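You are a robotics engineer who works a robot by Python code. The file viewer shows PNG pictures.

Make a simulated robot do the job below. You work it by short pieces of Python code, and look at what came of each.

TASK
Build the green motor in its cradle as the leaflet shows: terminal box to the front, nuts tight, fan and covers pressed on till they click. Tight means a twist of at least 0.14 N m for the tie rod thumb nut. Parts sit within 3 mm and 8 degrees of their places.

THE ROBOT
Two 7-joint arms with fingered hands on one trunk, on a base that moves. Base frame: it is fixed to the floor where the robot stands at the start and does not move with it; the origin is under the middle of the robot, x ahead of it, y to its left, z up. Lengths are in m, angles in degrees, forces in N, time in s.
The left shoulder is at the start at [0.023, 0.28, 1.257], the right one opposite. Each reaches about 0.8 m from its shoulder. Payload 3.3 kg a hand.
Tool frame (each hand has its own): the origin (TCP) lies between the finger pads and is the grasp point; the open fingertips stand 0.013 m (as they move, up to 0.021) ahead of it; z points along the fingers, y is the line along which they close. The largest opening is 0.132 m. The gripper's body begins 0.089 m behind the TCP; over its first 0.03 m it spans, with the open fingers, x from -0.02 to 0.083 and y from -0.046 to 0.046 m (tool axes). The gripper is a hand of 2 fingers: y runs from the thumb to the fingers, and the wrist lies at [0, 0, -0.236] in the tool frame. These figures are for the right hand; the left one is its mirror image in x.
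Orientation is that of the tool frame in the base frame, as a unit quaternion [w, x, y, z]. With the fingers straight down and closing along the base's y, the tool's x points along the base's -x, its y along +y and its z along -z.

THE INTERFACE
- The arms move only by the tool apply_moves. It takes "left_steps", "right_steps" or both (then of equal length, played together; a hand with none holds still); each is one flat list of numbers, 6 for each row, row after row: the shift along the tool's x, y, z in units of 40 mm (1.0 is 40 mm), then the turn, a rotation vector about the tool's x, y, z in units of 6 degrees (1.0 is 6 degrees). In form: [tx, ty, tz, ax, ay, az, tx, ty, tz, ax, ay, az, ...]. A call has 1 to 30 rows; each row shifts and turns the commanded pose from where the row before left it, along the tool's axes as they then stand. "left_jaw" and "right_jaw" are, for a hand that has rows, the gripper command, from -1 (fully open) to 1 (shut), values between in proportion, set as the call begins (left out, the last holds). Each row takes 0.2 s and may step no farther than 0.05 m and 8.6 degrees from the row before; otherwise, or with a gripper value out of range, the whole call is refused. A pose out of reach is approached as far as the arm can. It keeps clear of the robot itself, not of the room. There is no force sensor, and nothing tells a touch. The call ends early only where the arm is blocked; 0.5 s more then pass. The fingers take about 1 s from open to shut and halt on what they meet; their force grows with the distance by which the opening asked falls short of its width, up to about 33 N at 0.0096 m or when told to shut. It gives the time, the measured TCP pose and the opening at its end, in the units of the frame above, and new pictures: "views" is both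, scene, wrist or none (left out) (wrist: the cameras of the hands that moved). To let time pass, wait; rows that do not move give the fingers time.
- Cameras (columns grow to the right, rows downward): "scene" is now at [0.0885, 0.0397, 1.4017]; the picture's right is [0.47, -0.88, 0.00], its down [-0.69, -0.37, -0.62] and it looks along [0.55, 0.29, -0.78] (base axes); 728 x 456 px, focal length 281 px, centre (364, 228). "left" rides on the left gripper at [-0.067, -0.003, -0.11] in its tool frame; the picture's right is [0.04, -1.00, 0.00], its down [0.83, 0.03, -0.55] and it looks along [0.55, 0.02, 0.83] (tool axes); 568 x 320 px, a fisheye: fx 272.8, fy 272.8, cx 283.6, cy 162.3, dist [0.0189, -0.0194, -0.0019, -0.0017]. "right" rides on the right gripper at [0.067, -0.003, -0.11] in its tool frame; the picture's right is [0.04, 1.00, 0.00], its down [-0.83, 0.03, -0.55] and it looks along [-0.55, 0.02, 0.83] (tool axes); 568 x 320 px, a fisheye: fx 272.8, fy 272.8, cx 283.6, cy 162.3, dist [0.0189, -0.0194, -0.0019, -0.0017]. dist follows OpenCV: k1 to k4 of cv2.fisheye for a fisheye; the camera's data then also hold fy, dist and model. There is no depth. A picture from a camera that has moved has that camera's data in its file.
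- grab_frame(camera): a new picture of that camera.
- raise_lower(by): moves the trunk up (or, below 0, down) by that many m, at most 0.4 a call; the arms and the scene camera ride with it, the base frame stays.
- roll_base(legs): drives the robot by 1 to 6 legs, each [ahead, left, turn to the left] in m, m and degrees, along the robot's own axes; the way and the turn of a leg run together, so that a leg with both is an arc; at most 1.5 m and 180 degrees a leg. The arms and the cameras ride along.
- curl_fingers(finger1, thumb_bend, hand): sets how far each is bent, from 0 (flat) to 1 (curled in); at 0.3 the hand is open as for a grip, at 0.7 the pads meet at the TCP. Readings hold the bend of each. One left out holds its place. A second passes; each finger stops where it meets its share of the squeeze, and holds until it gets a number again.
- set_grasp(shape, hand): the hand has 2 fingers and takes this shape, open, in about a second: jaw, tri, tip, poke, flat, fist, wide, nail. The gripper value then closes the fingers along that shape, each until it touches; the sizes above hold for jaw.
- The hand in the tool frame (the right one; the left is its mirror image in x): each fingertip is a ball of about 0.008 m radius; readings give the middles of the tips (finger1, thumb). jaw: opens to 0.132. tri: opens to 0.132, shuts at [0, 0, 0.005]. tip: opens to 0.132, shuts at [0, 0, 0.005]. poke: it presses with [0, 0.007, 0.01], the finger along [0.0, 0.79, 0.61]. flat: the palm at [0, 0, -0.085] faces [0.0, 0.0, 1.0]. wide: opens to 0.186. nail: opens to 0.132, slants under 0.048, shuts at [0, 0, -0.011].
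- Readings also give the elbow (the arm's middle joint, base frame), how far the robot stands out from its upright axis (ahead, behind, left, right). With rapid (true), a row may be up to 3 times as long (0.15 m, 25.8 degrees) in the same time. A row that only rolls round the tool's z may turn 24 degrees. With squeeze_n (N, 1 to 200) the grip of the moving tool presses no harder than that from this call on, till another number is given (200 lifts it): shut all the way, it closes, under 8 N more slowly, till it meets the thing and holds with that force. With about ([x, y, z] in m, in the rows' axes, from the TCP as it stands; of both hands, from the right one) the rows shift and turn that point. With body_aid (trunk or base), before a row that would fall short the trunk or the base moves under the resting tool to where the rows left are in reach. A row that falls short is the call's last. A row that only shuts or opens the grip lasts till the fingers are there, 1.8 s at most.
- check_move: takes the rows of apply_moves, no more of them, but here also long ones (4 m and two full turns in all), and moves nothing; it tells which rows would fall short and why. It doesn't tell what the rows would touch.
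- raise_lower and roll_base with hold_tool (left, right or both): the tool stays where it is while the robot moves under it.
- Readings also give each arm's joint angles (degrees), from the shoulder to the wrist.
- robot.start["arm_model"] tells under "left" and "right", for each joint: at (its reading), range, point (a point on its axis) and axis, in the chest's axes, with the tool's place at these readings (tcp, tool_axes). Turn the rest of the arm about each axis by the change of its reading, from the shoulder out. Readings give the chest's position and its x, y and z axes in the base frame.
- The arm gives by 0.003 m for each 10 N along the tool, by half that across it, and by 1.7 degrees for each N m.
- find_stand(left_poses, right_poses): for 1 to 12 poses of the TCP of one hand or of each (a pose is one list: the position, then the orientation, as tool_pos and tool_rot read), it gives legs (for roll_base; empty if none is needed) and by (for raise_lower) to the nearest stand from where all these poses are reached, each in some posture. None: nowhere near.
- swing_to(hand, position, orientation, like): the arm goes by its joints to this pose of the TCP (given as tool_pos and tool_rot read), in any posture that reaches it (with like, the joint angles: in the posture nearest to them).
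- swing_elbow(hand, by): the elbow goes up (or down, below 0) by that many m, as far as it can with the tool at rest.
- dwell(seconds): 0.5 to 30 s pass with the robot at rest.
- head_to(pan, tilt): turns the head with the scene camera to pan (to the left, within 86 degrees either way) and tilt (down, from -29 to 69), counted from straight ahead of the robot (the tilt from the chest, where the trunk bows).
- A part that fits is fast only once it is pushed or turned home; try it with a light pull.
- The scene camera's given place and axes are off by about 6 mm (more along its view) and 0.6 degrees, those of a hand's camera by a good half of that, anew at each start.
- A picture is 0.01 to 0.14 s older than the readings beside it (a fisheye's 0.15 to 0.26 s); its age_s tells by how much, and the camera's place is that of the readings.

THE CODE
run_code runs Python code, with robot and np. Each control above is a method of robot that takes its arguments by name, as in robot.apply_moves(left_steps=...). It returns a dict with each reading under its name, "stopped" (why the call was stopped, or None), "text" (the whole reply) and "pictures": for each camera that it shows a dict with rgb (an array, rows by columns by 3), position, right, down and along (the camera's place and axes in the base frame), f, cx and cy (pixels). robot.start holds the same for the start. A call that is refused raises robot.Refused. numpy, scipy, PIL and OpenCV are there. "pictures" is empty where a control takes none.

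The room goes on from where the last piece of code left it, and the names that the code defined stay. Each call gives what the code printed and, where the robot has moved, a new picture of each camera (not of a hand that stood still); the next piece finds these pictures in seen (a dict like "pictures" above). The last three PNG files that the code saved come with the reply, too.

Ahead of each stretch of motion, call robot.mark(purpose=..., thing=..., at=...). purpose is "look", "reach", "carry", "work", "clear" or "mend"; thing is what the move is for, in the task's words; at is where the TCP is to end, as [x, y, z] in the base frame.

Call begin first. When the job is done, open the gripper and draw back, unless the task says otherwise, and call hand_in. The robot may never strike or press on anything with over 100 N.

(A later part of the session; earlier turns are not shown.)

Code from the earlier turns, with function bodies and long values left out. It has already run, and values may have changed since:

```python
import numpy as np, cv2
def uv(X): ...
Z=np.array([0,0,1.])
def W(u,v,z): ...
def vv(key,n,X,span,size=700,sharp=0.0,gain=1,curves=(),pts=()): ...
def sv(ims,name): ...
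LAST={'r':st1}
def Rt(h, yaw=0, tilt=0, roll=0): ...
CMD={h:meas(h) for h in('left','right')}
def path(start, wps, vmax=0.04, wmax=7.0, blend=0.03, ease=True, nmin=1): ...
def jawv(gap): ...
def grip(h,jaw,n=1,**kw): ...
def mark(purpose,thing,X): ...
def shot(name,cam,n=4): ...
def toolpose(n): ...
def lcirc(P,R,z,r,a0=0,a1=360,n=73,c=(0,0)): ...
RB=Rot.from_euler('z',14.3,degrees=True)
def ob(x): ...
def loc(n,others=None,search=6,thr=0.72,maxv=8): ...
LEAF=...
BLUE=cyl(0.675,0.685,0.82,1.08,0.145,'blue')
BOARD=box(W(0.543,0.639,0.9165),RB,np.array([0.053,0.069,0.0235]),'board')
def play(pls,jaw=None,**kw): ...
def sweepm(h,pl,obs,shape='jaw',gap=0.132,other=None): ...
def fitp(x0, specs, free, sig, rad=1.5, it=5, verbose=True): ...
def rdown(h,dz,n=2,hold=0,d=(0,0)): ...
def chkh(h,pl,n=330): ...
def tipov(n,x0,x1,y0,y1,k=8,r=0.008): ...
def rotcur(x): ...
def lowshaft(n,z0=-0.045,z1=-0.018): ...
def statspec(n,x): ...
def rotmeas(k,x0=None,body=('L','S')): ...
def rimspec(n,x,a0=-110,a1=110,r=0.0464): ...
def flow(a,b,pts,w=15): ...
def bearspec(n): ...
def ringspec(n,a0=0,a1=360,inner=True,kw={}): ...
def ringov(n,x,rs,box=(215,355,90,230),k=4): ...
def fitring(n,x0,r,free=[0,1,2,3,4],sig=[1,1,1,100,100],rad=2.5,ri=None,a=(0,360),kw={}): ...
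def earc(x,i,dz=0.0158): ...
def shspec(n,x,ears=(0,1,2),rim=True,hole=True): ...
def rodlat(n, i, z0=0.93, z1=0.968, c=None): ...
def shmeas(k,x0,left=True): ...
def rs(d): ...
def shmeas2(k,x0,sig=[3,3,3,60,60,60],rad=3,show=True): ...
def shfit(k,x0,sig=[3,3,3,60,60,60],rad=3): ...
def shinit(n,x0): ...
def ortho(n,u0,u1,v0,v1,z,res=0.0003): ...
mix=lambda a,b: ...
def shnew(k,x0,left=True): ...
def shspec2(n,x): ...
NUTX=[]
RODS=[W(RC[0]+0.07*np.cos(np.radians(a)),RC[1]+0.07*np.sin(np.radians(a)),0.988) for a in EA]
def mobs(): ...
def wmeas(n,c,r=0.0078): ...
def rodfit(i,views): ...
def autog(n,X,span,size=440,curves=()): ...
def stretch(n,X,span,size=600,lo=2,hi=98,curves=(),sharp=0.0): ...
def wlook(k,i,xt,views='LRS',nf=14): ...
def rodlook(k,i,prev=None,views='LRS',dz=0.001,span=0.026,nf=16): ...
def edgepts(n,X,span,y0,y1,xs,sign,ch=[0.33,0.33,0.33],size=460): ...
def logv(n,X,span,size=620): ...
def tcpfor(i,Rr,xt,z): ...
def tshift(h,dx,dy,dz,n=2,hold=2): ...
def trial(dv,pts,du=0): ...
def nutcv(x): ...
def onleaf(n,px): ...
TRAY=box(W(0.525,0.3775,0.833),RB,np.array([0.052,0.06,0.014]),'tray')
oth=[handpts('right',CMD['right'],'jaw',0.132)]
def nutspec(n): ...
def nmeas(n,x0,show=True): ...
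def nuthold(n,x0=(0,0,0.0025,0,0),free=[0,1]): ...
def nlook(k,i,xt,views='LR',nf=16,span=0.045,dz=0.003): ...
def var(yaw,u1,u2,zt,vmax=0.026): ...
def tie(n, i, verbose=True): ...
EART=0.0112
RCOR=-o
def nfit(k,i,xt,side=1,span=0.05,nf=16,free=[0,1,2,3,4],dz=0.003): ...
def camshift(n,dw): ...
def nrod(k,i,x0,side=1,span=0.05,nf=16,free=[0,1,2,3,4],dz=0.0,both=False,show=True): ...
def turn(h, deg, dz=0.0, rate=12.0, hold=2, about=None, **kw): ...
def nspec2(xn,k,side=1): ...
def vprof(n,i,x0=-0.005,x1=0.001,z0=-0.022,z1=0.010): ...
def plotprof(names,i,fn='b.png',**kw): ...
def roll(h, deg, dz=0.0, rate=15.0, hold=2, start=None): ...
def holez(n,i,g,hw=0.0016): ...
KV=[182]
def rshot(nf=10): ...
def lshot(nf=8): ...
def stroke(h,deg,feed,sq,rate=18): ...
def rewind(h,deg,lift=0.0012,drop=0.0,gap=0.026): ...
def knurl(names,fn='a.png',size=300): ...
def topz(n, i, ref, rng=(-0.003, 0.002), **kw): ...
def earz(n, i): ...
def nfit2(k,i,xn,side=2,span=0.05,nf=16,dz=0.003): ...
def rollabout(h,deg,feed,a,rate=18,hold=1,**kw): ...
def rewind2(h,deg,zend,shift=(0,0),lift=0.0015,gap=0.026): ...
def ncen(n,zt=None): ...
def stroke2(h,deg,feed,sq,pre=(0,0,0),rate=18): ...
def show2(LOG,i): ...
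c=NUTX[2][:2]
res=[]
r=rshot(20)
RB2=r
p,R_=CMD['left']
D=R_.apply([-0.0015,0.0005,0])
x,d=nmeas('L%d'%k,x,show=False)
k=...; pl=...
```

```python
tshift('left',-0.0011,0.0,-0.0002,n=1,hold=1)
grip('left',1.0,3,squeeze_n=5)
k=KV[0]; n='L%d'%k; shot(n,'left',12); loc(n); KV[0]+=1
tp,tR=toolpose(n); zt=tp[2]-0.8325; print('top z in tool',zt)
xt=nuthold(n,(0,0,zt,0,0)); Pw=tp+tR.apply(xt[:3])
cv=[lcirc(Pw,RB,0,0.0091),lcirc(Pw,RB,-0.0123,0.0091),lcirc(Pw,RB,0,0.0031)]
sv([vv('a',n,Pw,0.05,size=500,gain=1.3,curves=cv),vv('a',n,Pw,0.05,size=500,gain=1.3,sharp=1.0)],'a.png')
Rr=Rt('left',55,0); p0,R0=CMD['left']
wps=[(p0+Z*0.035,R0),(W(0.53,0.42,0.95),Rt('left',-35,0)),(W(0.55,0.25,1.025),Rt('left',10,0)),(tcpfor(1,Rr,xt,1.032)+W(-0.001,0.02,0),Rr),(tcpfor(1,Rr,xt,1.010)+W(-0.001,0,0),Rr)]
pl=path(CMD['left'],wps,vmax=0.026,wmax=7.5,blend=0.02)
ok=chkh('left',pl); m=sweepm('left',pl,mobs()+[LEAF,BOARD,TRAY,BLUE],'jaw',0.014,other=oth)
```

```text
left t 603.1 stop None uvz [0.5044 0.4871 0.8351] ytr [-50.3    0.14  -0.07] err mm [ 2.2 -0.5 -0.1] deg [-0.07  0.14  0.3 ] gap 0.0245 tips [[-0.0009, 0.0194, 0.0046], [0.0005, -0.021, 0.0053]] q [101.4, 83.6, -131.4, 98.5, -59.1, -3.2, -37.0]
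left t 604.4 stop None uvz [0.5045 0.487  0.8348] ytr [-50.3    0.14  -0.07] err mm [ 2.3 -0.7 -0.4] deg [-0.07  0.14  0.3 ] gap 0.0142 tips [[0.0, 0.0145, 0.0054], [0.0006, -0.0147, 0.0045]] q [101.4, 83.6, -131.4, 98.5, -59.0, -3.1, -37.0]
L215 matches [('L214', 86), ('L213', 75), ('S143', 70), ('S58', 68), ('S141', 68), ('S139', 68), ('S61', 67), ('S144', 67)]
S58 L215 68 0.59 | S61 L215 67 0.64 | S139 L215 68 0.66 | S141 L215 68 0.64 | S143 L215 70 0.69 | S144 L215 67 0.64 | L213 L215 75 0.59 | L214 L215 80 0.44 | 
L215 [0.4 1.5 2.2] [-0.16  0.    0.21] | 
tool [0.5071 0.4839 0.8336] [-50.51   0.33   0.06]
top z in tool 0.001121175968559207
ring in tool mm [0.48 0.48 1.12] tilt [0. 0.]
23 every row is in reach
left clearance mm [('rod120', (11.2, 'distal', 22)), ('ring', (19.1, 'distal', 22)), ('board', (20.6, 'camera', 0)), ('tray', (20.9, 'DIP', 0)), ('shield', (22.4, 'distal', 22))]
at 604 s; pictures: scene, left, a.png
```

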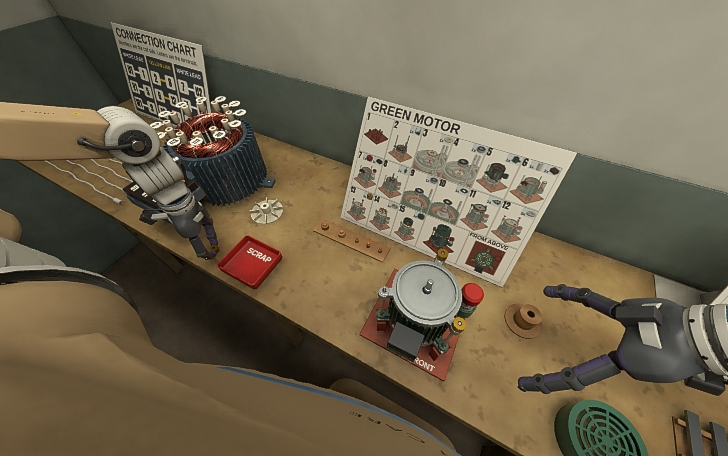

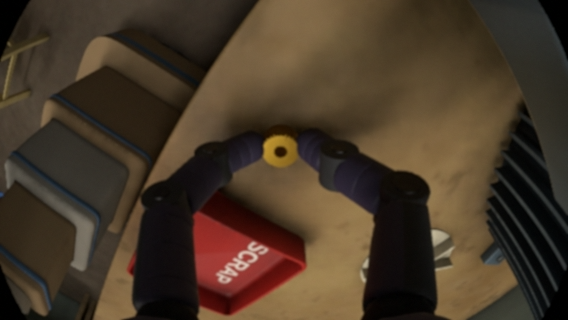

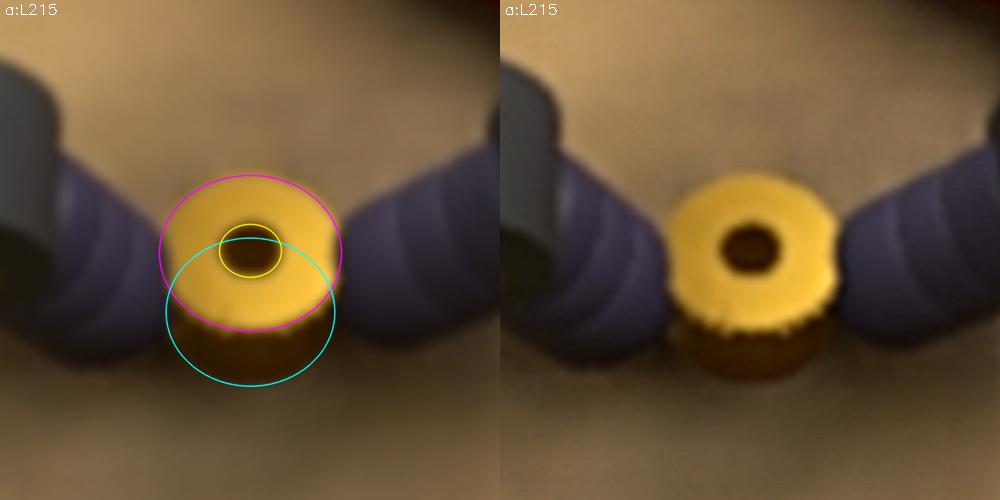

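```python
mark('carry','third thumb nut',tcpfor(1,Rr,xt,0.994))
play({'left':pl+[pl[-1]]*2})
k=KV[0]; KV[0]+=1; xt[2]=0.0013
xn=np.r_[0,0,0,0,0,0,0.0091,0.0123]
def nfit3(k,i,side=1,span=0.05,nf=16,dz=0.003,free=[0,1,2,3,4]):
    L='L%d'%k; Rn_='R%d'%k; shot(L,'left',nf); loc(L); shot(Rn_,'right',nf); loc(Rn_,others=['R157','R144','R166','R169']); camshift(Rn_,RCOR); tp,tR=toolpose(L)
    x0=np.r_[uv(tp+tR.apply(xt[:3])-Z*0.0123),0,0,0,0.0091,0.0123]
    sp=nspec2(x0,k,side); x=fitp(x0,sp,free,[2,2,1,15,15][:len(free)],rad=1.8); top=tR.inv().apply(ob(x)[0]+ob(x)[1].apply([0,0,x[7]])-tp)
    print('bottom-rod',np.round((x[:3]-uv(RODS[i]))*1e3,2),'above washer %.2f'%((x[2]-0.9753)*1e3),'top in tool',np.round(top*1e3,2))
    Xc=RODS[i]+Z*dz; ref=[lcirc(RODS[i],RB,0,0.0027),lcirc(RODS[i],RB,-0.0127,0.0078),lcirc(RODS[i],RB,-0.0143-EART,0.0088)]
    sv([np.vstack([np.hstack([stretch(m,Xc,span,540,1,99.5,curves=ref+[s[1](x) for s in sp if s[0]==m]) for m in(L,Rn_)]),np.hstack([stretch(m,Xc,span,540,1,99.5,sharp=0.8) for m in(L,Rn_)])])],'a.png')
    return np.r_[top,0,0],x
xt,xn=nfit3(k,1,span=0.06,dz=0.002)
```

```text
left t 610.2 stop None uvz [0.532  0.0483 1.0113] ytr [54.67  0.03 -0.16] err mm [ 0.2 -1.8  1.3] deg [-0.16  0.03  0.33] gap 0.0122 tips [[0.0, 0.0145, 0.0054], [0.0006, -0.0147, 0.0045]] q [117.7, 10.2, -104.4, 124.5, -67.2, 16.3, 168.9]
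L216 matches [('S161', 265), ('S117', 260), ('S139', 248), ('S77', 247), ('S144', 247), ('S122', 247), ('S57', 244), ('S143', 244)]
S57 L216 80 0.65 | S77 L216 80 0.50 | S117 L216 80 0.56 | S122 L216 80 0.47 | S139 L216 80 0.58 | S143 L216 80 0.71 | S144 L216 80 0.55 | S161 L216 80 0.49 | 
L216 [-0.3  0.7 -1.1] [-0.04  0.08  0.08] | 
tool [0.5327 0.0478 1.0124] [54.64  0.06 -0.09]
R216 matches [('R157', 121), ('R144', 121), ('R166', 120), ('R169', 119)]
R157 R216 80 0.22 | R144 R216 80 0.21 | R166 R216 80 0.09 | R169 R216 80 0.10 | 
R216 [ 0.4 -0.3  0.2] [ 0.02  0.08 -0.06] | 
tool [ 0.5655 -0.1758  0.9998] [84.87 33.   -0.29]
fit [0.535  0.049  0.9974] deg [-1.29 -0.57  0.  ] [0.0091 0.0123] sd [ 0.12  0.12  0.13  9.46 11.52] n [23, 24, 20, 16, 20, 16] med [-0.69, -0.13, -0.02, 0.23, -0.12, -0.01]
bottom-rod [ 1.52 -1.18  9.39] above washer 22.09 top in tool [2.49 0.96 2.66]
at 610 s; pictures: scene, left, a.png
```

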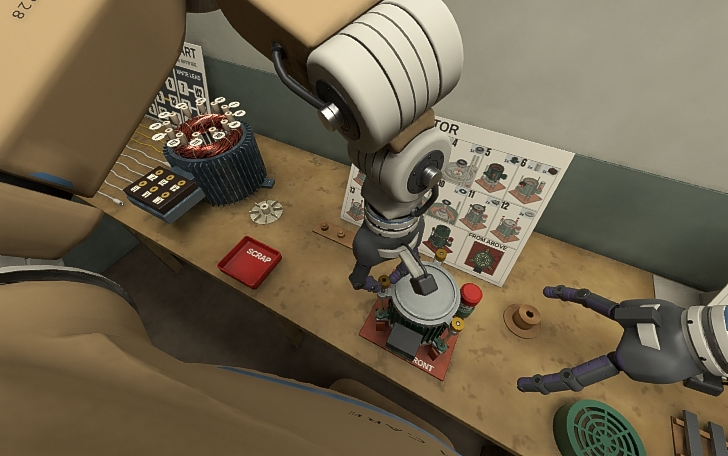

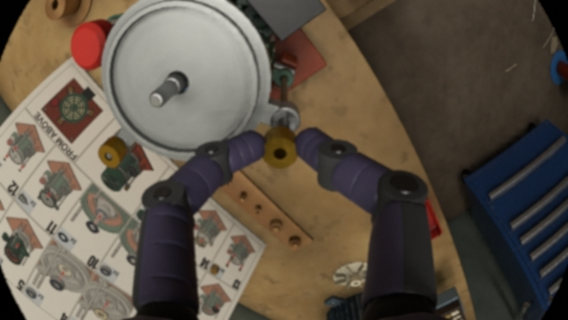

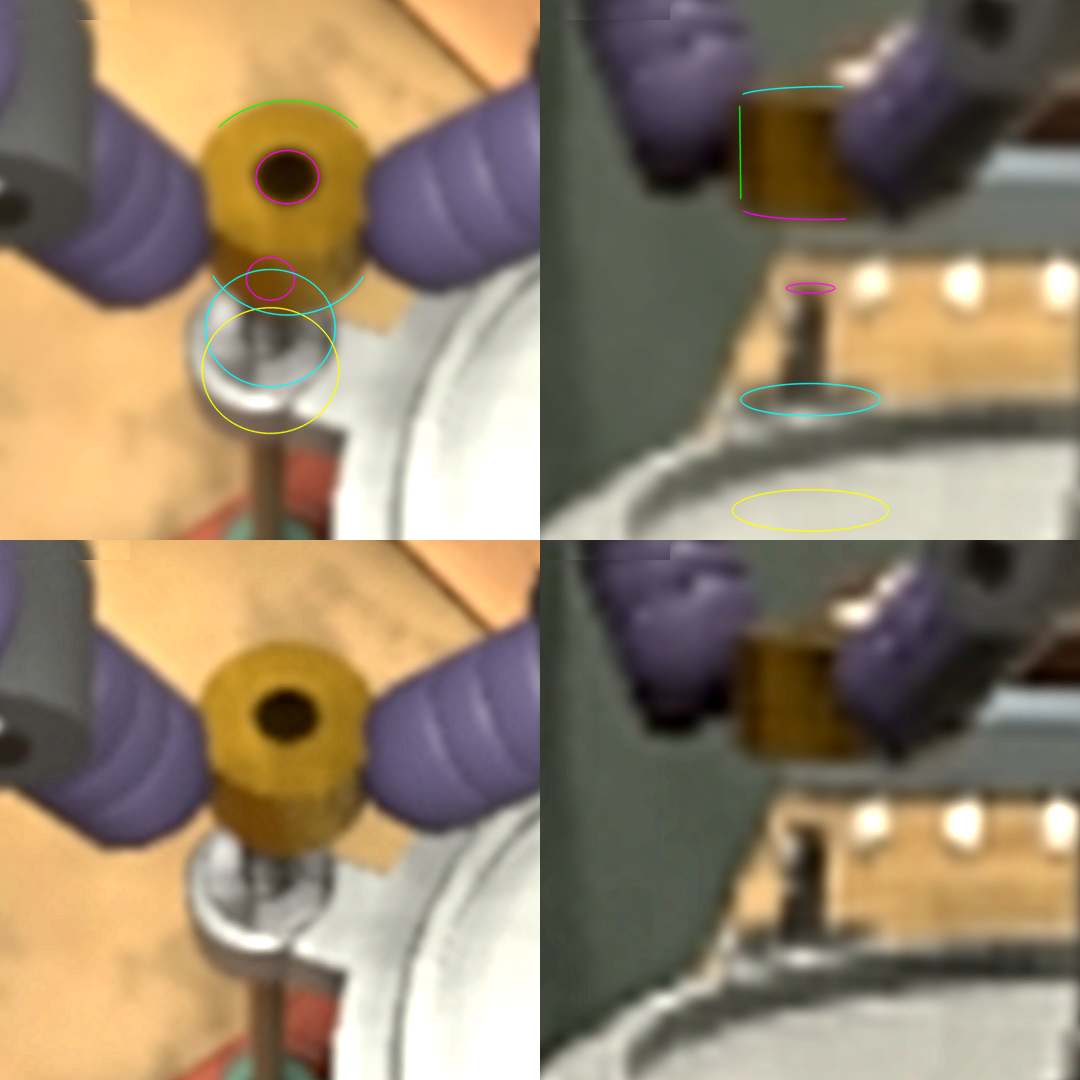

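```python
RODS[1]=RODS[1]+W(-0.00105,-0.0003,0)
p,R_=CMD['left']; D=W(-0.0024,0.0010,0)
play({'left':[(p+D*0.7-Z*0.003,R_),(p+D-Z*0.0062,R_),(p+D-Z*0.0073,R_),(p+D-Z*0.0073,R_),(p+D-Z*0.0073,R_)]})
k=KV[0]; KV[0]+=1; xt,xn=nfit3(k,1,span=0.05,dz=0.0)
```

```text
left t 611.3 stop None uvz [0.5287 0.0493 1.0041] ytr [54.67  0.03 -0.16] err mm [-0.8 -1.7  1.4] deg [-0.16  0.03  0.33] gap 0.0122 tips [[0.0, 0.0145, 0.0054], [0.0006, -0.0147, 0.0045]] q [116.7, 10.0, -104.8, 125.3, -67.0, 14.8, 169.6]
L217 matches [('S161', 254), ('S117', 246), ('S57', 242), ('S61', 238), ('S77', 237), ('S144', 230), ('S122', 229), ('S143', 228)]
S57 L217 80 0.70 | S61 L217 80 0.58 | S77 L217 80 0.59 | S117 L217 80 0.56 | S122 L217 80 0.59 | S143 L217 80 0.56 | S144 L217 80 0.56 | S161 L217 80 0.54 | 
L217 [ 0.9  1.1 -0.5] [-0.01  0.07  0.14] | 
tool [0.5293 0.0508 1.0051] [54.65  0.06 -0.05]
R217 matches [('R157', 125), ('R144', 125), ('R166', 121), ('R169', 119)]
R157 R217 80 0.18 | R144 R217 80 0.17 | R166 R217 80 0.08 | R169 R217 80 0.10 | 
R217 [ 0.3 -0.2  0.2] [ 0.03  0.08 -0.06] | 
tool [ 0.5656 -0.1757  0.9998] [84.87 32.99 -0.28]
fit [0.5317 0.0523 0.9898] deg [-0.75 -0.07  0.  ] [0.0091 0.0123] sd [ 0.12  0.13  0.16 10.01 11.77] n [23, 24, 18, 16, 19, 16] med [-0.68, -0.12, -0.09, 0.34, -0.4, 0.07]
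bottom-rod [-0.75  2.43  1.8 ] above washer 14.50 top in tool [2.77 0.92 3.03]
at 611 s; pictures: scene, left, a.png
```

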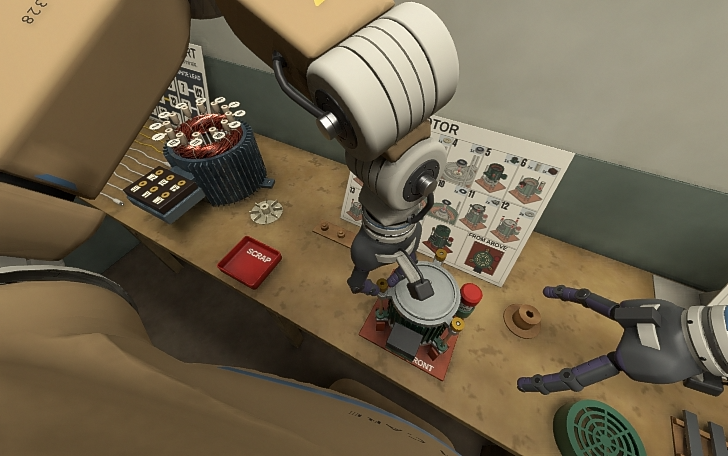

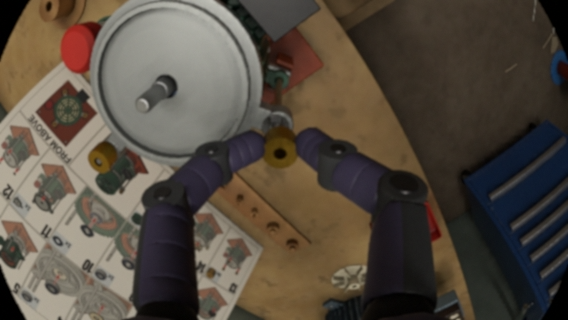

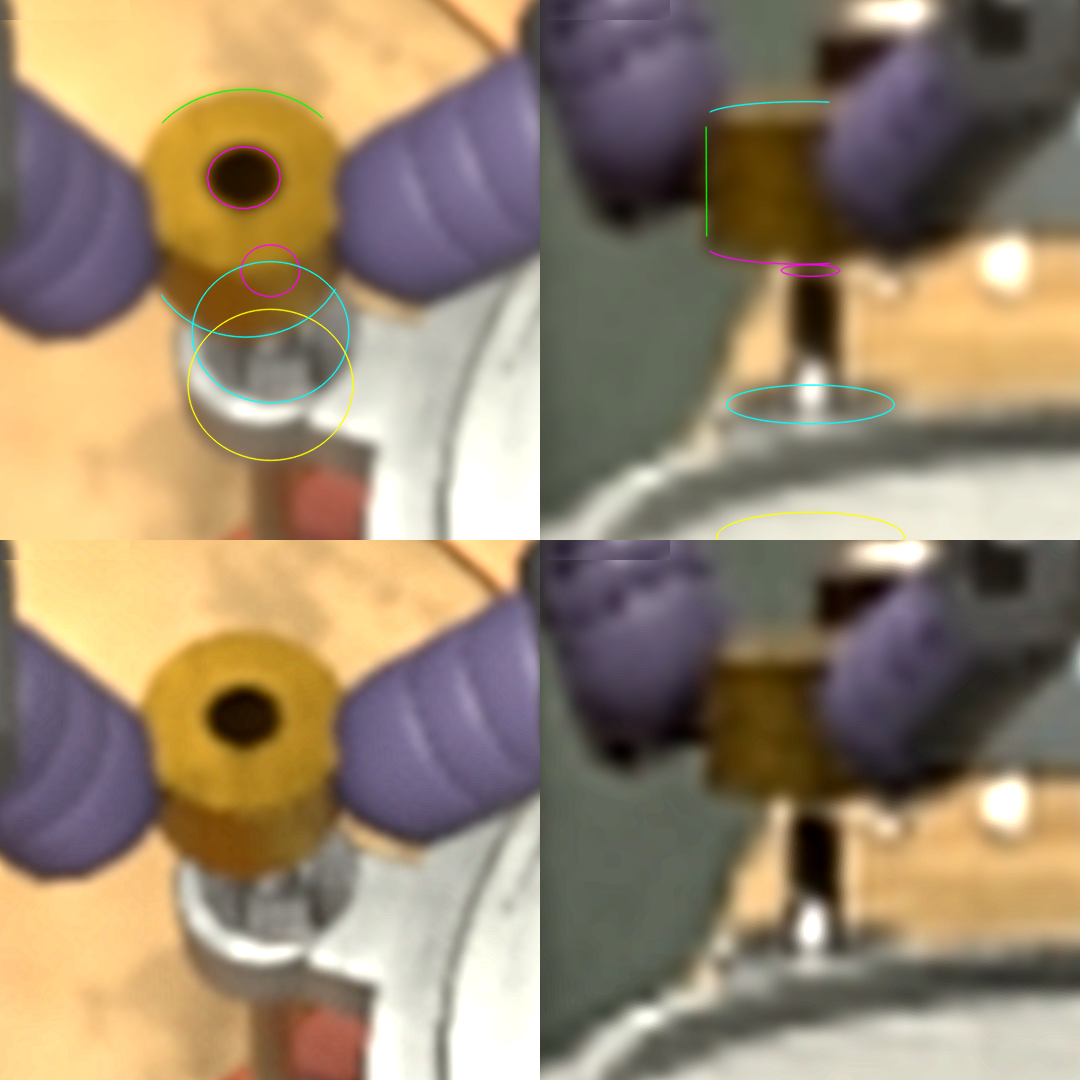

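```python
rdown('left',0.0006,n=1,hold=2,d=(0.0008,-0.0021))
k=KV[0]; KV[0]+=1; xt,xn=nfit3(k,1,span=0.05,dz=0.0)
```

```text
left t 612.0 stop None uvz [0.5295 0.0476 1.0045] ytr [54.67  0.03 -0.16] err mm [-0.8 -1.4  2.4] deg [-0.16  0.03  0.33] gap 0.0122 tips [[0.0, 0.0145, 0.0054], [0.0006, -0.0147, 0.0045]] q [116.6, 9.6, -104.8, 124.7, -67.0, 14.9, 169.5]
L218 matches [('S57', 229), ('S161', 187), ('S122', 165), ('S77', 164), ('S117', 162), ('S61', 161), ('L217', 155), ('S135', 154)]
S57 L218 80 0.74 | S61 L218 80 0.48 | S77 L218 80 0.49 | S117 L218 80 0.50 | S122 L218 80 0.50 | S135 L218 80 0.47 | S161 L218 80 0.47 | L217 L218 80 0.27 | 
L218 [ 0.7  1.6 -0.5] [-0.02  0.08  0.11] | 
tool [0.5301 0.0484 1.005 ] [54.65 -0.   -0.05]
R218 matches [('R169', 119), ('R166', 119), ('R157', 119), ('R144', 119)]
R157 R218 80 0.20 | R144 R218 80 0.20 | R166 R218 80 0.09 | R169 R218 80 0.10 | 
R218 [ 0.3 -0.2  0.2] [ 0.02  0.08 -0.06] | 
tool [ 0.5656 -0.1757  0.9998] [84.87 33.   -0.29]
fit [0.5324 0.05   0.9892] deg [-1.34  0.25  0.  ] [0.0091 0.0123] sd [ 0.11  0.11  0.14  9.8  11.67] n [22, 24, 20, 16, 12, 17] med [-0.39, 0.02, -0.05, -0.17, -0.76, -0.15]
bottom-rod [-0.05  0.13  1.19] above washer 13.89 top in tool [2.91 0.84 3.49]
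at 612 s; pictures: scene, a.png
```

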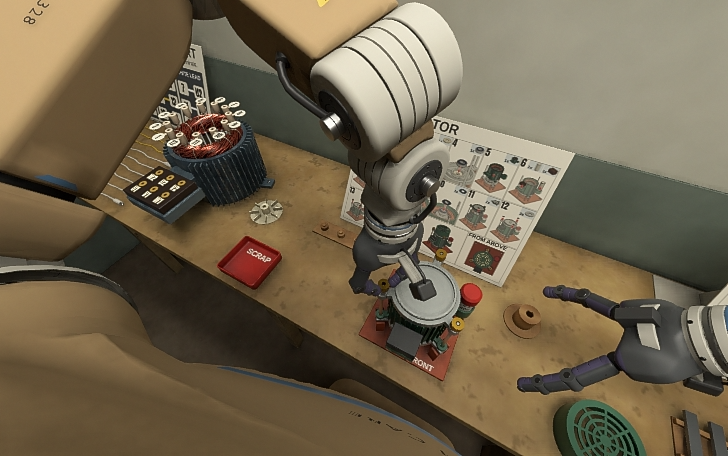

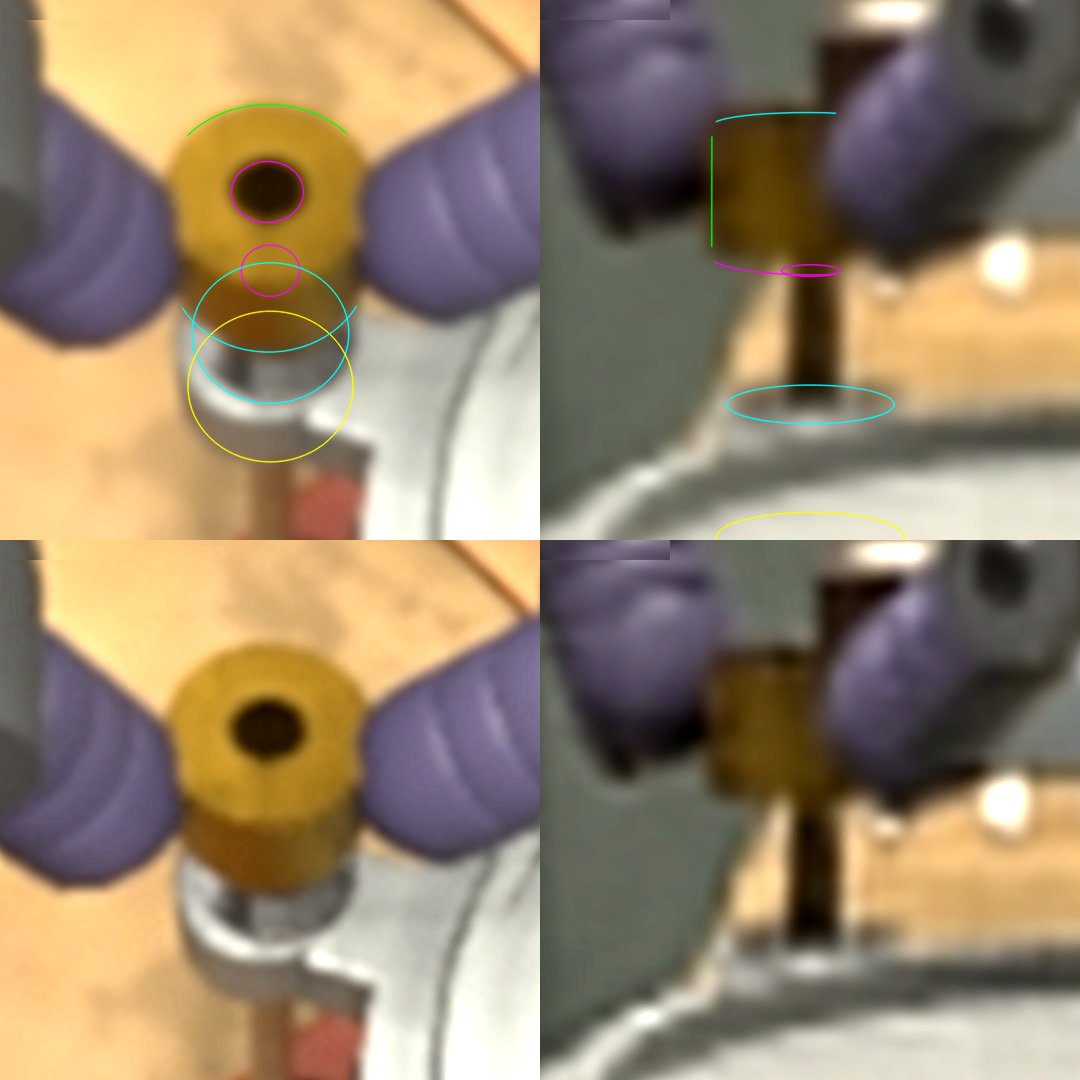

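```python
p,R_=CMD['left']; D=W(0.00055,0.0002,0)
play({'left':[(p+D-Z*dz,R_) for dz in (0.0003,0.0012,0.0022,0.0032,0.0042,0.005,0.005,0.005)]})
k=KV[0]; KV[0]+=1; xt[2]=0.0026; xt[0]=0.0024; xt,xn=nfit3(k,1,span=0.05,dz=0.0)
```

```text
left t 614.1 stop None uvz [0.5316 0.0465 1.0003] ytr [54.67  0.06 -0.32] err mm [ 0.8 -2.6  3.2] deg [-0.32  0.06  0.33] gap 0.0115 tips [[0.0006, 0.0105, 0.0036], [-0.0002, -0.0126, 0.0041]] q [116.0, 9.7, -105.3, 124.5, -66.9, 14.0, 169.0]
L219 matches [('S117', 276), ('S122', 273), ('S161', 271), ('S61', 261), ('S77', 259), ('S55', 254), ('S144', 249), ('S135', 245)]
S55 L219 80 0.71 | S61 L219 80 0.64 | S77 L219 80 0.77 | S117 L219 80 0.50 | S122 L219 80 0.59 | S135 L219 80 0.57 | S144 L219 80 0.66 | S161 L219 80 0.54 | 
L219 [1.  0.5 0.4] [0.04 0.08 0.09] | 
tool [0.5309 0.0479 1.0006] [54.6   0.05 -0.2 ]
R219 matches [('R157', 122), ('R144', 121), ('R169', 119), ('R166', 118)]
R157 R219 80 0.22 | R144 R219 80 0.20 | R166 R219 80 0.10 | R169 R219 80 0.09 | 
R219 [ 0.3 -0.2  0.2] [ 0.01  0.08 -0.06] | 
tool [ 0.5654 -0.176   0.9998] [84.88 33.01 -0.28]
fit [0.5336 0.0496 0.9863] deg [-0.05 -0.66  0.  ] [0.0091 0.0123] sd [ 0.15  0.23  0.48 12.42 11.37] n [0, 9, 6, 11, 2, 0] med [None, -0.02, -0.19, -0.33, 1.34, None]
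bottom-rod [ 1.13 -0.32 -1.7 ] above washer 11.00 top in tool [2.86 1.03 2.01]
at 614 s; pictures: scene, left, a.png
```

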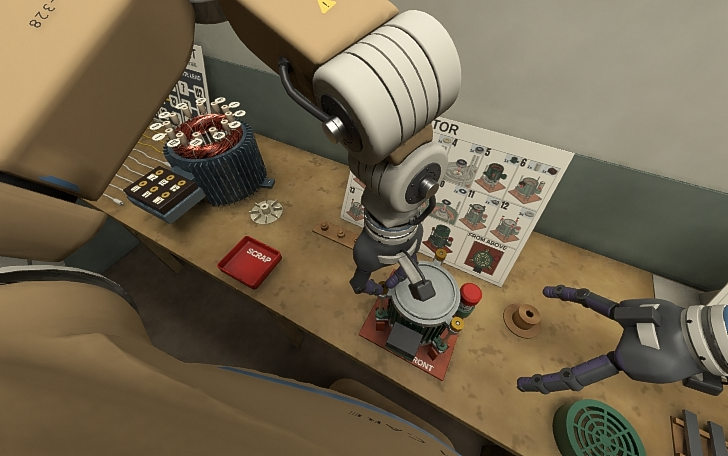

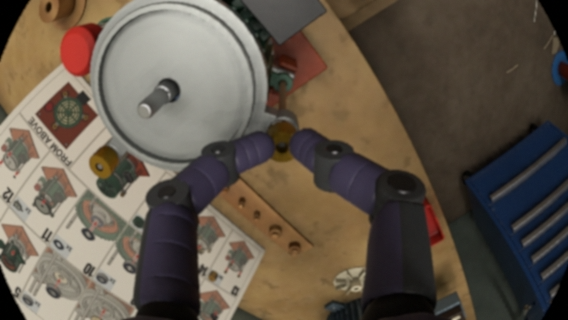

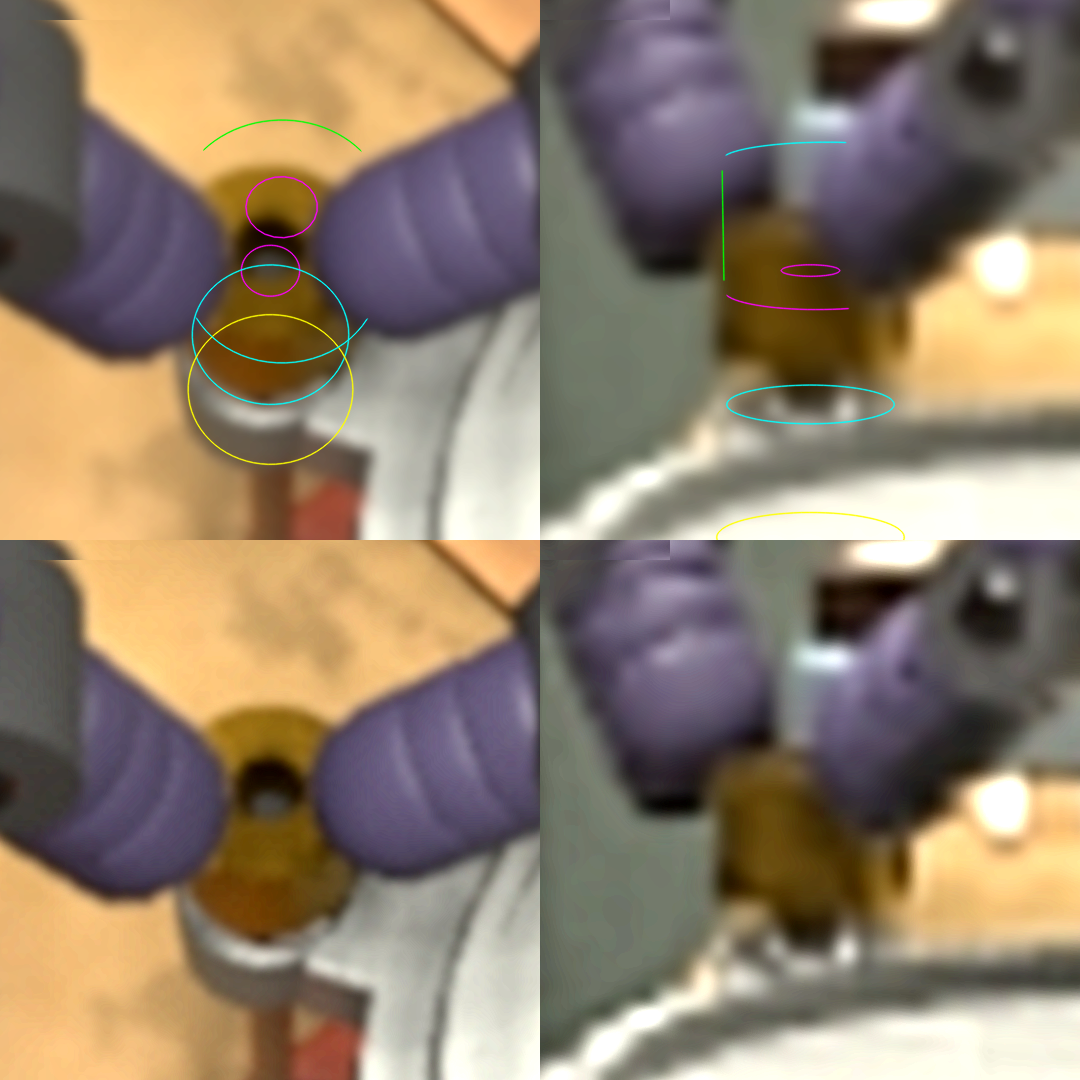

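```python
mark('reach','third thumb nut on its rod',RODS[1]+Z*0.004)
grip('left',jawv(0.027),2,squeeze_n=10)
p,R_=CMD['left']; D=R_.apply([0.0021,0.0,0]); D[2]=0
play({'left':[(p+D-Z*dz,R_) for dz in (0.002,0.005,0.0068,0.0068,0.0068)]})
k=KV[0]; KV[0]+=1
top,xn=nrod(k,1,np.r_[uv(RODS[1])[:2],0.9803,0,0,0,0.0091,0.0123],side=1,free=[0,1,2]); RN0='R%d'%k
```

```text
left t 615.2 stop None uvz [0.5305 0.0476 0.9982] ytr [54.67  0.03 -0.16] err mm [-0.3 -1.5  1.1] deg [-0.16  0.03  0.33] gap 0.0297 tips [[-0.0003, 0.0224, 0.0054], [0.0, -0.0216, 0.0048]] q [115.7, 9.6, -105.5, 124.5, -66.9, 13.8, 169.1]
left t 616.3 stop None uvz [0.5322 0.0504 0.991 ] ytr [54.67  0.03 -0.16] err mm [ 0.3 -0.5  0.7] deg [-0.16  0.03  0.33] gap 0.0286 tips [[0.0002, 0.0209, 0.0044], [0.0003, -0.0221, 0.0037]] q [114.8, 9.7, -106.2, 124.7, -66.8, 12.5, 168.8]
L220 matches [('S161', 234), ('S57', 230), ('S117', 224), ('S61', 218), ('S77', 214), ('S55', 213), ('S122', 211), ('S56', 210)]
S55 L220 80 0.57 | S56 L220 80 0.54 | S57 L220 80 0.68 | S61 L220 80 0.52 | S77 L220 80 0.55 | S117 L220 80 0.56 | S122 L220 80 0.52 | S161 L220 80 0.50 | 
L220 [ 1.6  0.7 -0.7] [-0.    0.06  0.08] | 
tool [0.5313 0.0513 0.9922] [54.63  0.04 -0.11]
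R220 matches [('R142', 123), ('R160', 122), ('R147', 122), ('R146', 122), ('R144', 122), ('R143', 122), ('R169', 121), ('R166', 121)]
R142 R220 80 0.19 | R143 R220 80 0.20 | R144 R220 80 0.17 | R146 R220 80 0.21 | R147 R220 80 0.18 | R160 R220 80 0.23 | R166 R220 80 0.08 | R169 R220 80 0.09 | 
R220 [ 0.3 -0.3  0.1] [ 0.02  0.08 -0.06] | 
tool [ 0.5655 -0.1758  0.9998] [84.88 33.   -0.28]
fit [0.5327 0.0505 0.9795] deg [0. 0. 0.] [0.0091 0.0123] sd [0.08 0.1  0.16] n [10, 24, 22, 16, 19, 20] med [-0.63, -0.03, -0.15, 0.34, -0.05, 0.44]
bottom-rod [ 0.3   0.56 -8.49] above washer 4.21 top in tool [0.13 1.69 0.4 ]
at 616 s; pictures: scene, left, a.png
```

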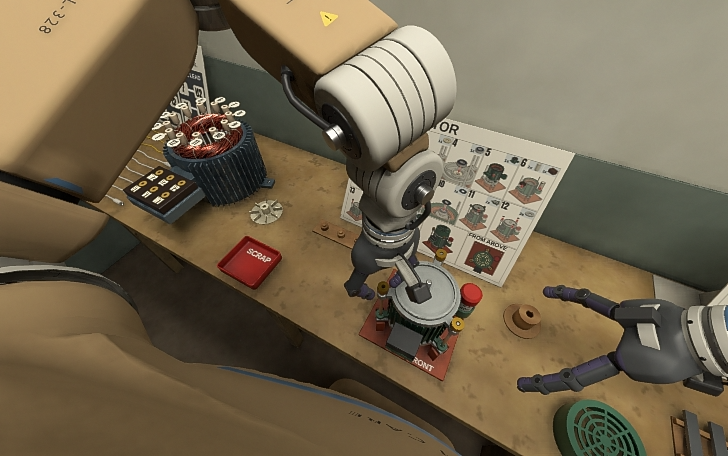

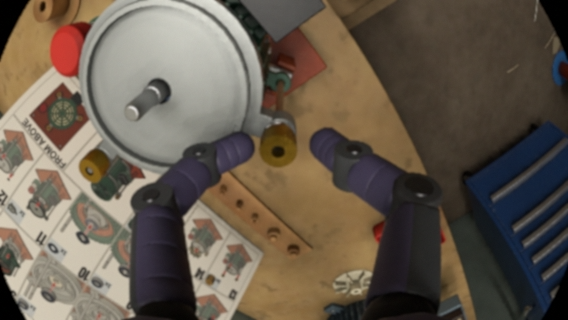

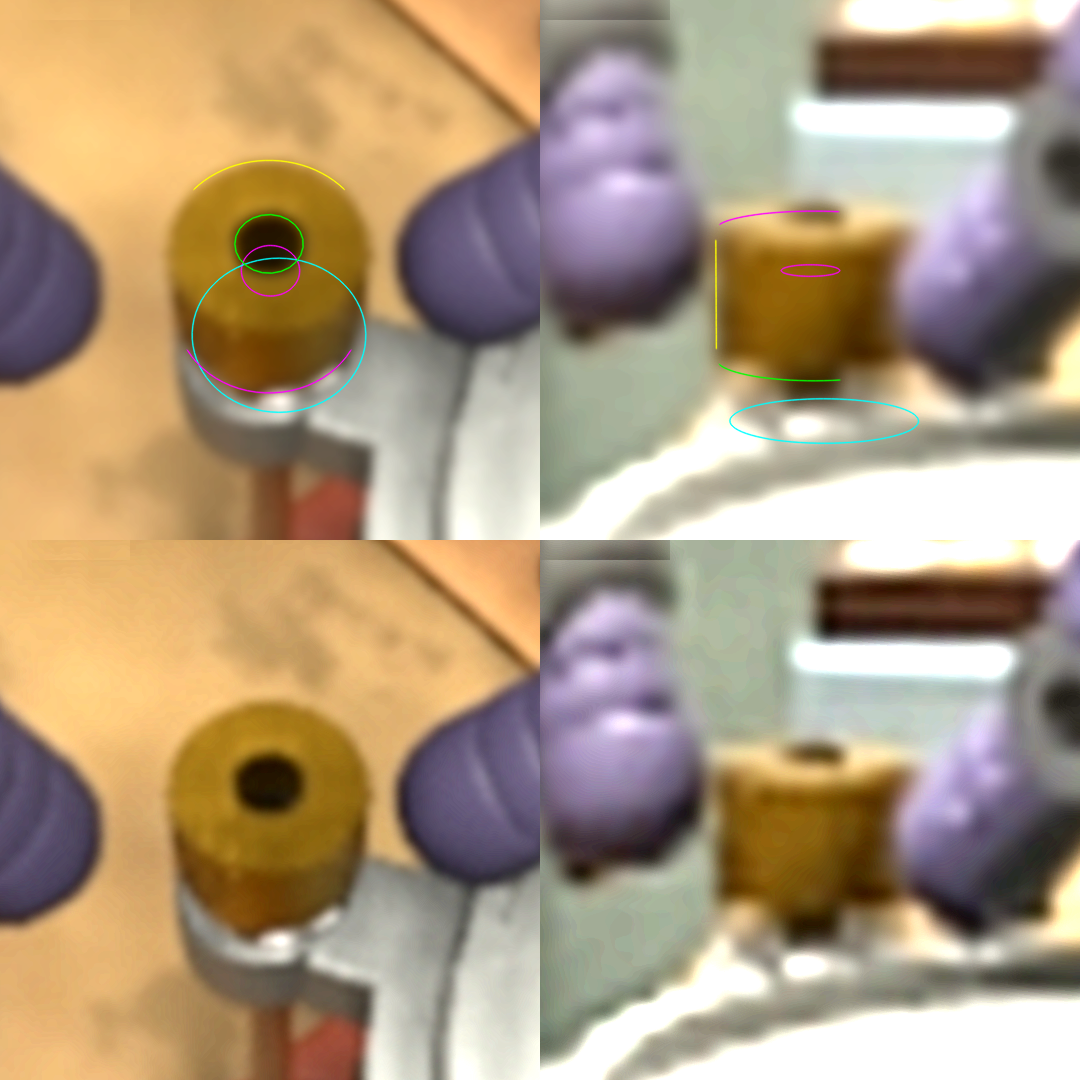

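```python
mark('work','third thumb nut',RODS[1]+Z*0.002)
LOG=[stroke2('left',330,0.0007,8,pre=(-0.0002,0.0013,0.0))]
if LAST['r']['left_finger_gap']>0.011:
    rewind2('left',330,CMD['left'][0][2],lift=0.0012)
    LOG.append(stroke2('left',330,0.0007,8,pre=(0,0,0.0003)))
print(round(holez(RN0,1,0.0052)*1e3,2),[round(holez(l[2],1,g)*1e3,2) for l,g in zip(LOG,(0.0043,0.0034))],[(earz(l[2],0),earz(l[2],2)) for l in LOG])
show2(LOG,1)
```

```text
left t 617.2 stop None uvz [0.5326 0.0491 0.9913] ytr [54.67  0.03 -0.16] err mm [-0.3 -0.9  1. ] deg [-0.16  0.03  0.33] gap 0.0144 tips [[-0.0007, 0.0159, 0.0056], [0.0005, -0.0162, 0.0049]] q [114.8, 9.6, -106.3, 124.3, -66.8, 12.6, 168.5]
left t 622.2 stop None uvz [0.5333 0.0505 0.9908] ytr [84.62  0.09  0.07] err mm [0.4 0.6 1.2] deg [0.07 0.09 0.38] gap 0.0144 tips [[-0.0002, 0.0138, 0.0057], [0.0, -0.0152, 0.0038]] q [129.1, 2.9, -123.4, 124.8, -44.5, 16.0, -158.6]
left t 623.9 stop None uvz [0.5327 0.0488 0.9931] ytr [84.62  0.07 -0.09] err mm [-0.3 -1.1  3. ] deg [-0.09  0.07  0.38] gap 0.0264 tips [[0.0008, 0.0202, 0.0049], [-0.001, -0.0212, 0.0048]] q [129.2, 3.0, -123.3, 124.9, -44.5, 16.1, -158.6]
left t 627.8 stop None uvz [0.5339 0.0493 0.9912] ytr [55.02  0.03 -0.16] err mm [ 1.  -0.7  1.6] deg [-0.16  0.03 -0.02] gap 0.0251 tips [[0.0002, 0.0193, 0.005], [-0.0006, -0.0216, 0.0052]] q [114.9, 9.4, -106.2, 124.0, -66.9, 12.8, 168.6]
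left t 629.0 stop None uvz [0.5339 0.0493 0.9892] ytr [54.6   0.16  0.03] err mm [ 1.  -0.7 -0.1] deg [0.03 0.16 0.4 ] gap 0.0149 tips [[-0.0003, 0.0136, 0.0045], [0.0008, -0.0165, 0.0043]] q [114.8, 9.3, -106.4, 123.9, -66.8, 12.7, 168.3]
left t 633.5 stop None uvz [0.534  0.0492 0.9891] ytr [84.46 -0.34 -0.14] err mm [ 1.1 -0.8  0.5] deg [-0.14 -0.34  0.54] gap 0.0141 tips [[0.0, 0.013, 0.0047], [0.0002, -0.0143, 0.004]] q [129.0, 3.1, -123.9, 125.1, -43.9, 15.4, -159.0]
5.21 [0.0, 3.56] [(0.3, 0.3), (0.0, -0.4)]
at 633 s; pictures: scene, left, a.png
```

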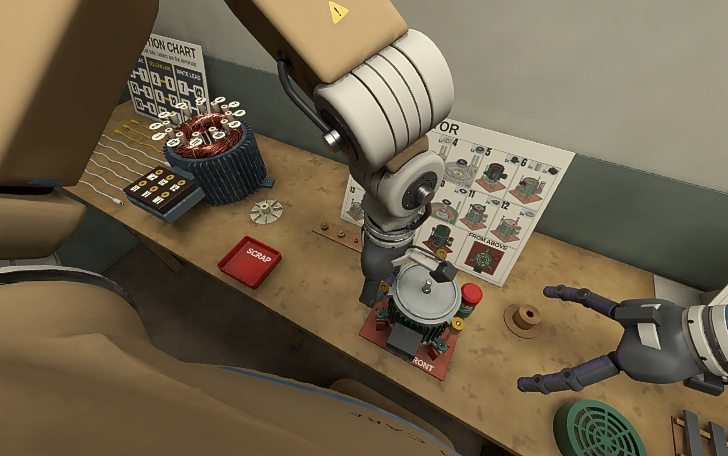

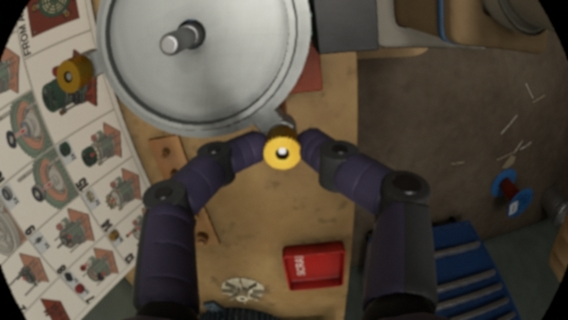

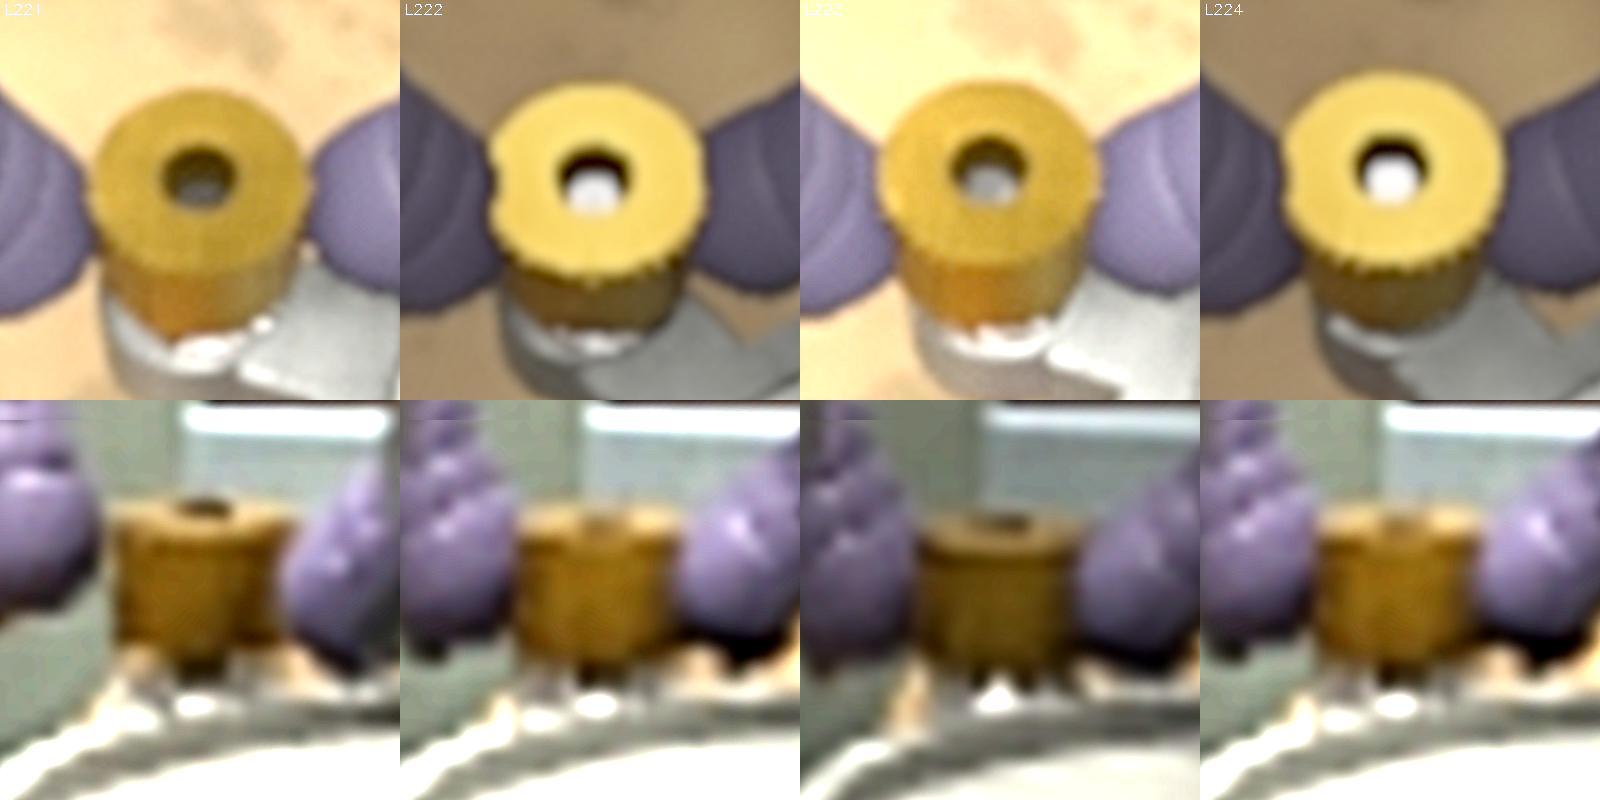

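```python
L2=[]
for pre,fd in ((0.0007,0.0003),(0.0012,0.0004)):
    z0=CMD['left'][0][2]
    rewind2('left',330,0.9892,lift=max(0.0012,0.9907-z0))
    L2.append(stroke2('left',330,fd,8,pre=(0,0,pre)))
    if LAST['r']['left_finger_gap']<0.011 or LAST['r']['left_tool_pos'][2]-CMD['left'][0][2]>0.0035: break
print([round(holez(l[2],1,g)*1e3,2) for l,g in zip(L2,(0.0026,0.0017))],[(earz(l[2],0),earz(l[2],2)) for l in L2]); print(CMD['left'][0][2])
show2(L2,1)
```

```text
left t 634.6 stop None uvz [0.5334 0.0481 0.9897] ytr [84.62 -0.17 -0.15] err mm [ 0.5 -1.8  0.3] deg [-0.15 -0.17  0.38] gap 0.0259 tips [[-0.0001, 0.0197, 0.0056], [0.0001, -0.0216, 0.0044]] q [129.1, 3.1, -123.7, 125.1, -44.0, 15.4, -158.7]
left t 638.5 stop None uvz [0.5325 0.0495 0.9905] ytr [54.76  0.12 -0.22] err mm [-0.4 -0.5  1.3] deg [-0.22  0.12  0.24] gap 0.0244 tips [[-0.0001, 0.0189, 0.0055], [0.0001, -0.0216, 0.0044]] q [114.8, 9.3, -106.2, 123.9, -66.9, 12.7, 168.4]
left t 640.0 stop None uvz [0.5345 0.0498 0.9892] ytr [54.51  0.19 -0.13] err mm [ 1.5 -0.2  0.7] deg [-0.13  0.19  0.49] gap 0.0142 tips [[0.0005, 0.0145, 0.0053], [0.0, -0.0159, 0.0052]] q [114.6, 9.3, -106.5, 123.9, -66.9, 12.4, 168.1]
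left t 644.5 stop None uvz [0.5339 0.0498 0.9891] ytr [84.21  0.16 -0.01] err mm [ 1.  -0.2  0.9] deg [-0.01  0.16  0.79] gap 0.0127 tips [[-0.0002, 0.0133, 0.0046], [0.0002, -0.015, 0.0037]] q [129.0, 2.6, -124.1, 125.0, -43.8, 15.4, -159.0]
left t 645.4 stop None uvz [0.5329 0.0498 0.9895] ytr [84.37  0.    0.  ] err mm [-0.  -0.2  0.3] deg [0.   0.   0.63] gap 0.0256 tips [[-0.0001, 0.0207, 0.0061], [-0.0001, -0.0224, 0.0051]] q [129.1, 2.7, -124.0, 124.9, -43.8, 15.6, -158.9]
left t 649.0 stop None uvz [0.5325 0.0481 0.9913] ytr [54.76  0.    0.  ] err mm [-0.5 -1.9  2.1] deg [-0.   -0.    0.24] gap 0.0248 tips [[0.0002, 0.0187, 0.0052], [0.0003, -0.0207, 0.0054]] q [114.7, 9.3, -106.4, 123.8, -66.8, 12.8, 168.2]
left t 649.9 stop None uvz [0.533  0.048  0.9899] ytr [54.51 -0.16 -0.03] err mm [ 0.  -1.9  1.9] deg [-0.03 -0.16  0.49] gap 0.0124 tips [[-0.0006, 0.0139, 0.0051], [0.0, -0.0178, 0.0053]] q [114.4, 9.1, -106.6, 123.6, -66.7, 12.5, 168.0]
left t 654.3 stop None uvz [0.5333 0.0498 0.9876] ytr [84.46 -0.25 -0.06] err mm [ 0.4 -0.2  0. ] deg [-0.06 -0.25  0.54] gap 0.0116 tips [[-0.0002, 0.0112, 0.0035], [-0.0003, -0.012, 0.0034]] q [128.3, 3.2, -123.6, 125.3, -44.6, 14.6, -159.0]
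[0.0, 1.78] [(-0.1, -0.1), (0.0, -0.2)]
0.9876
at 654 s; pictures: scene, a.png
```

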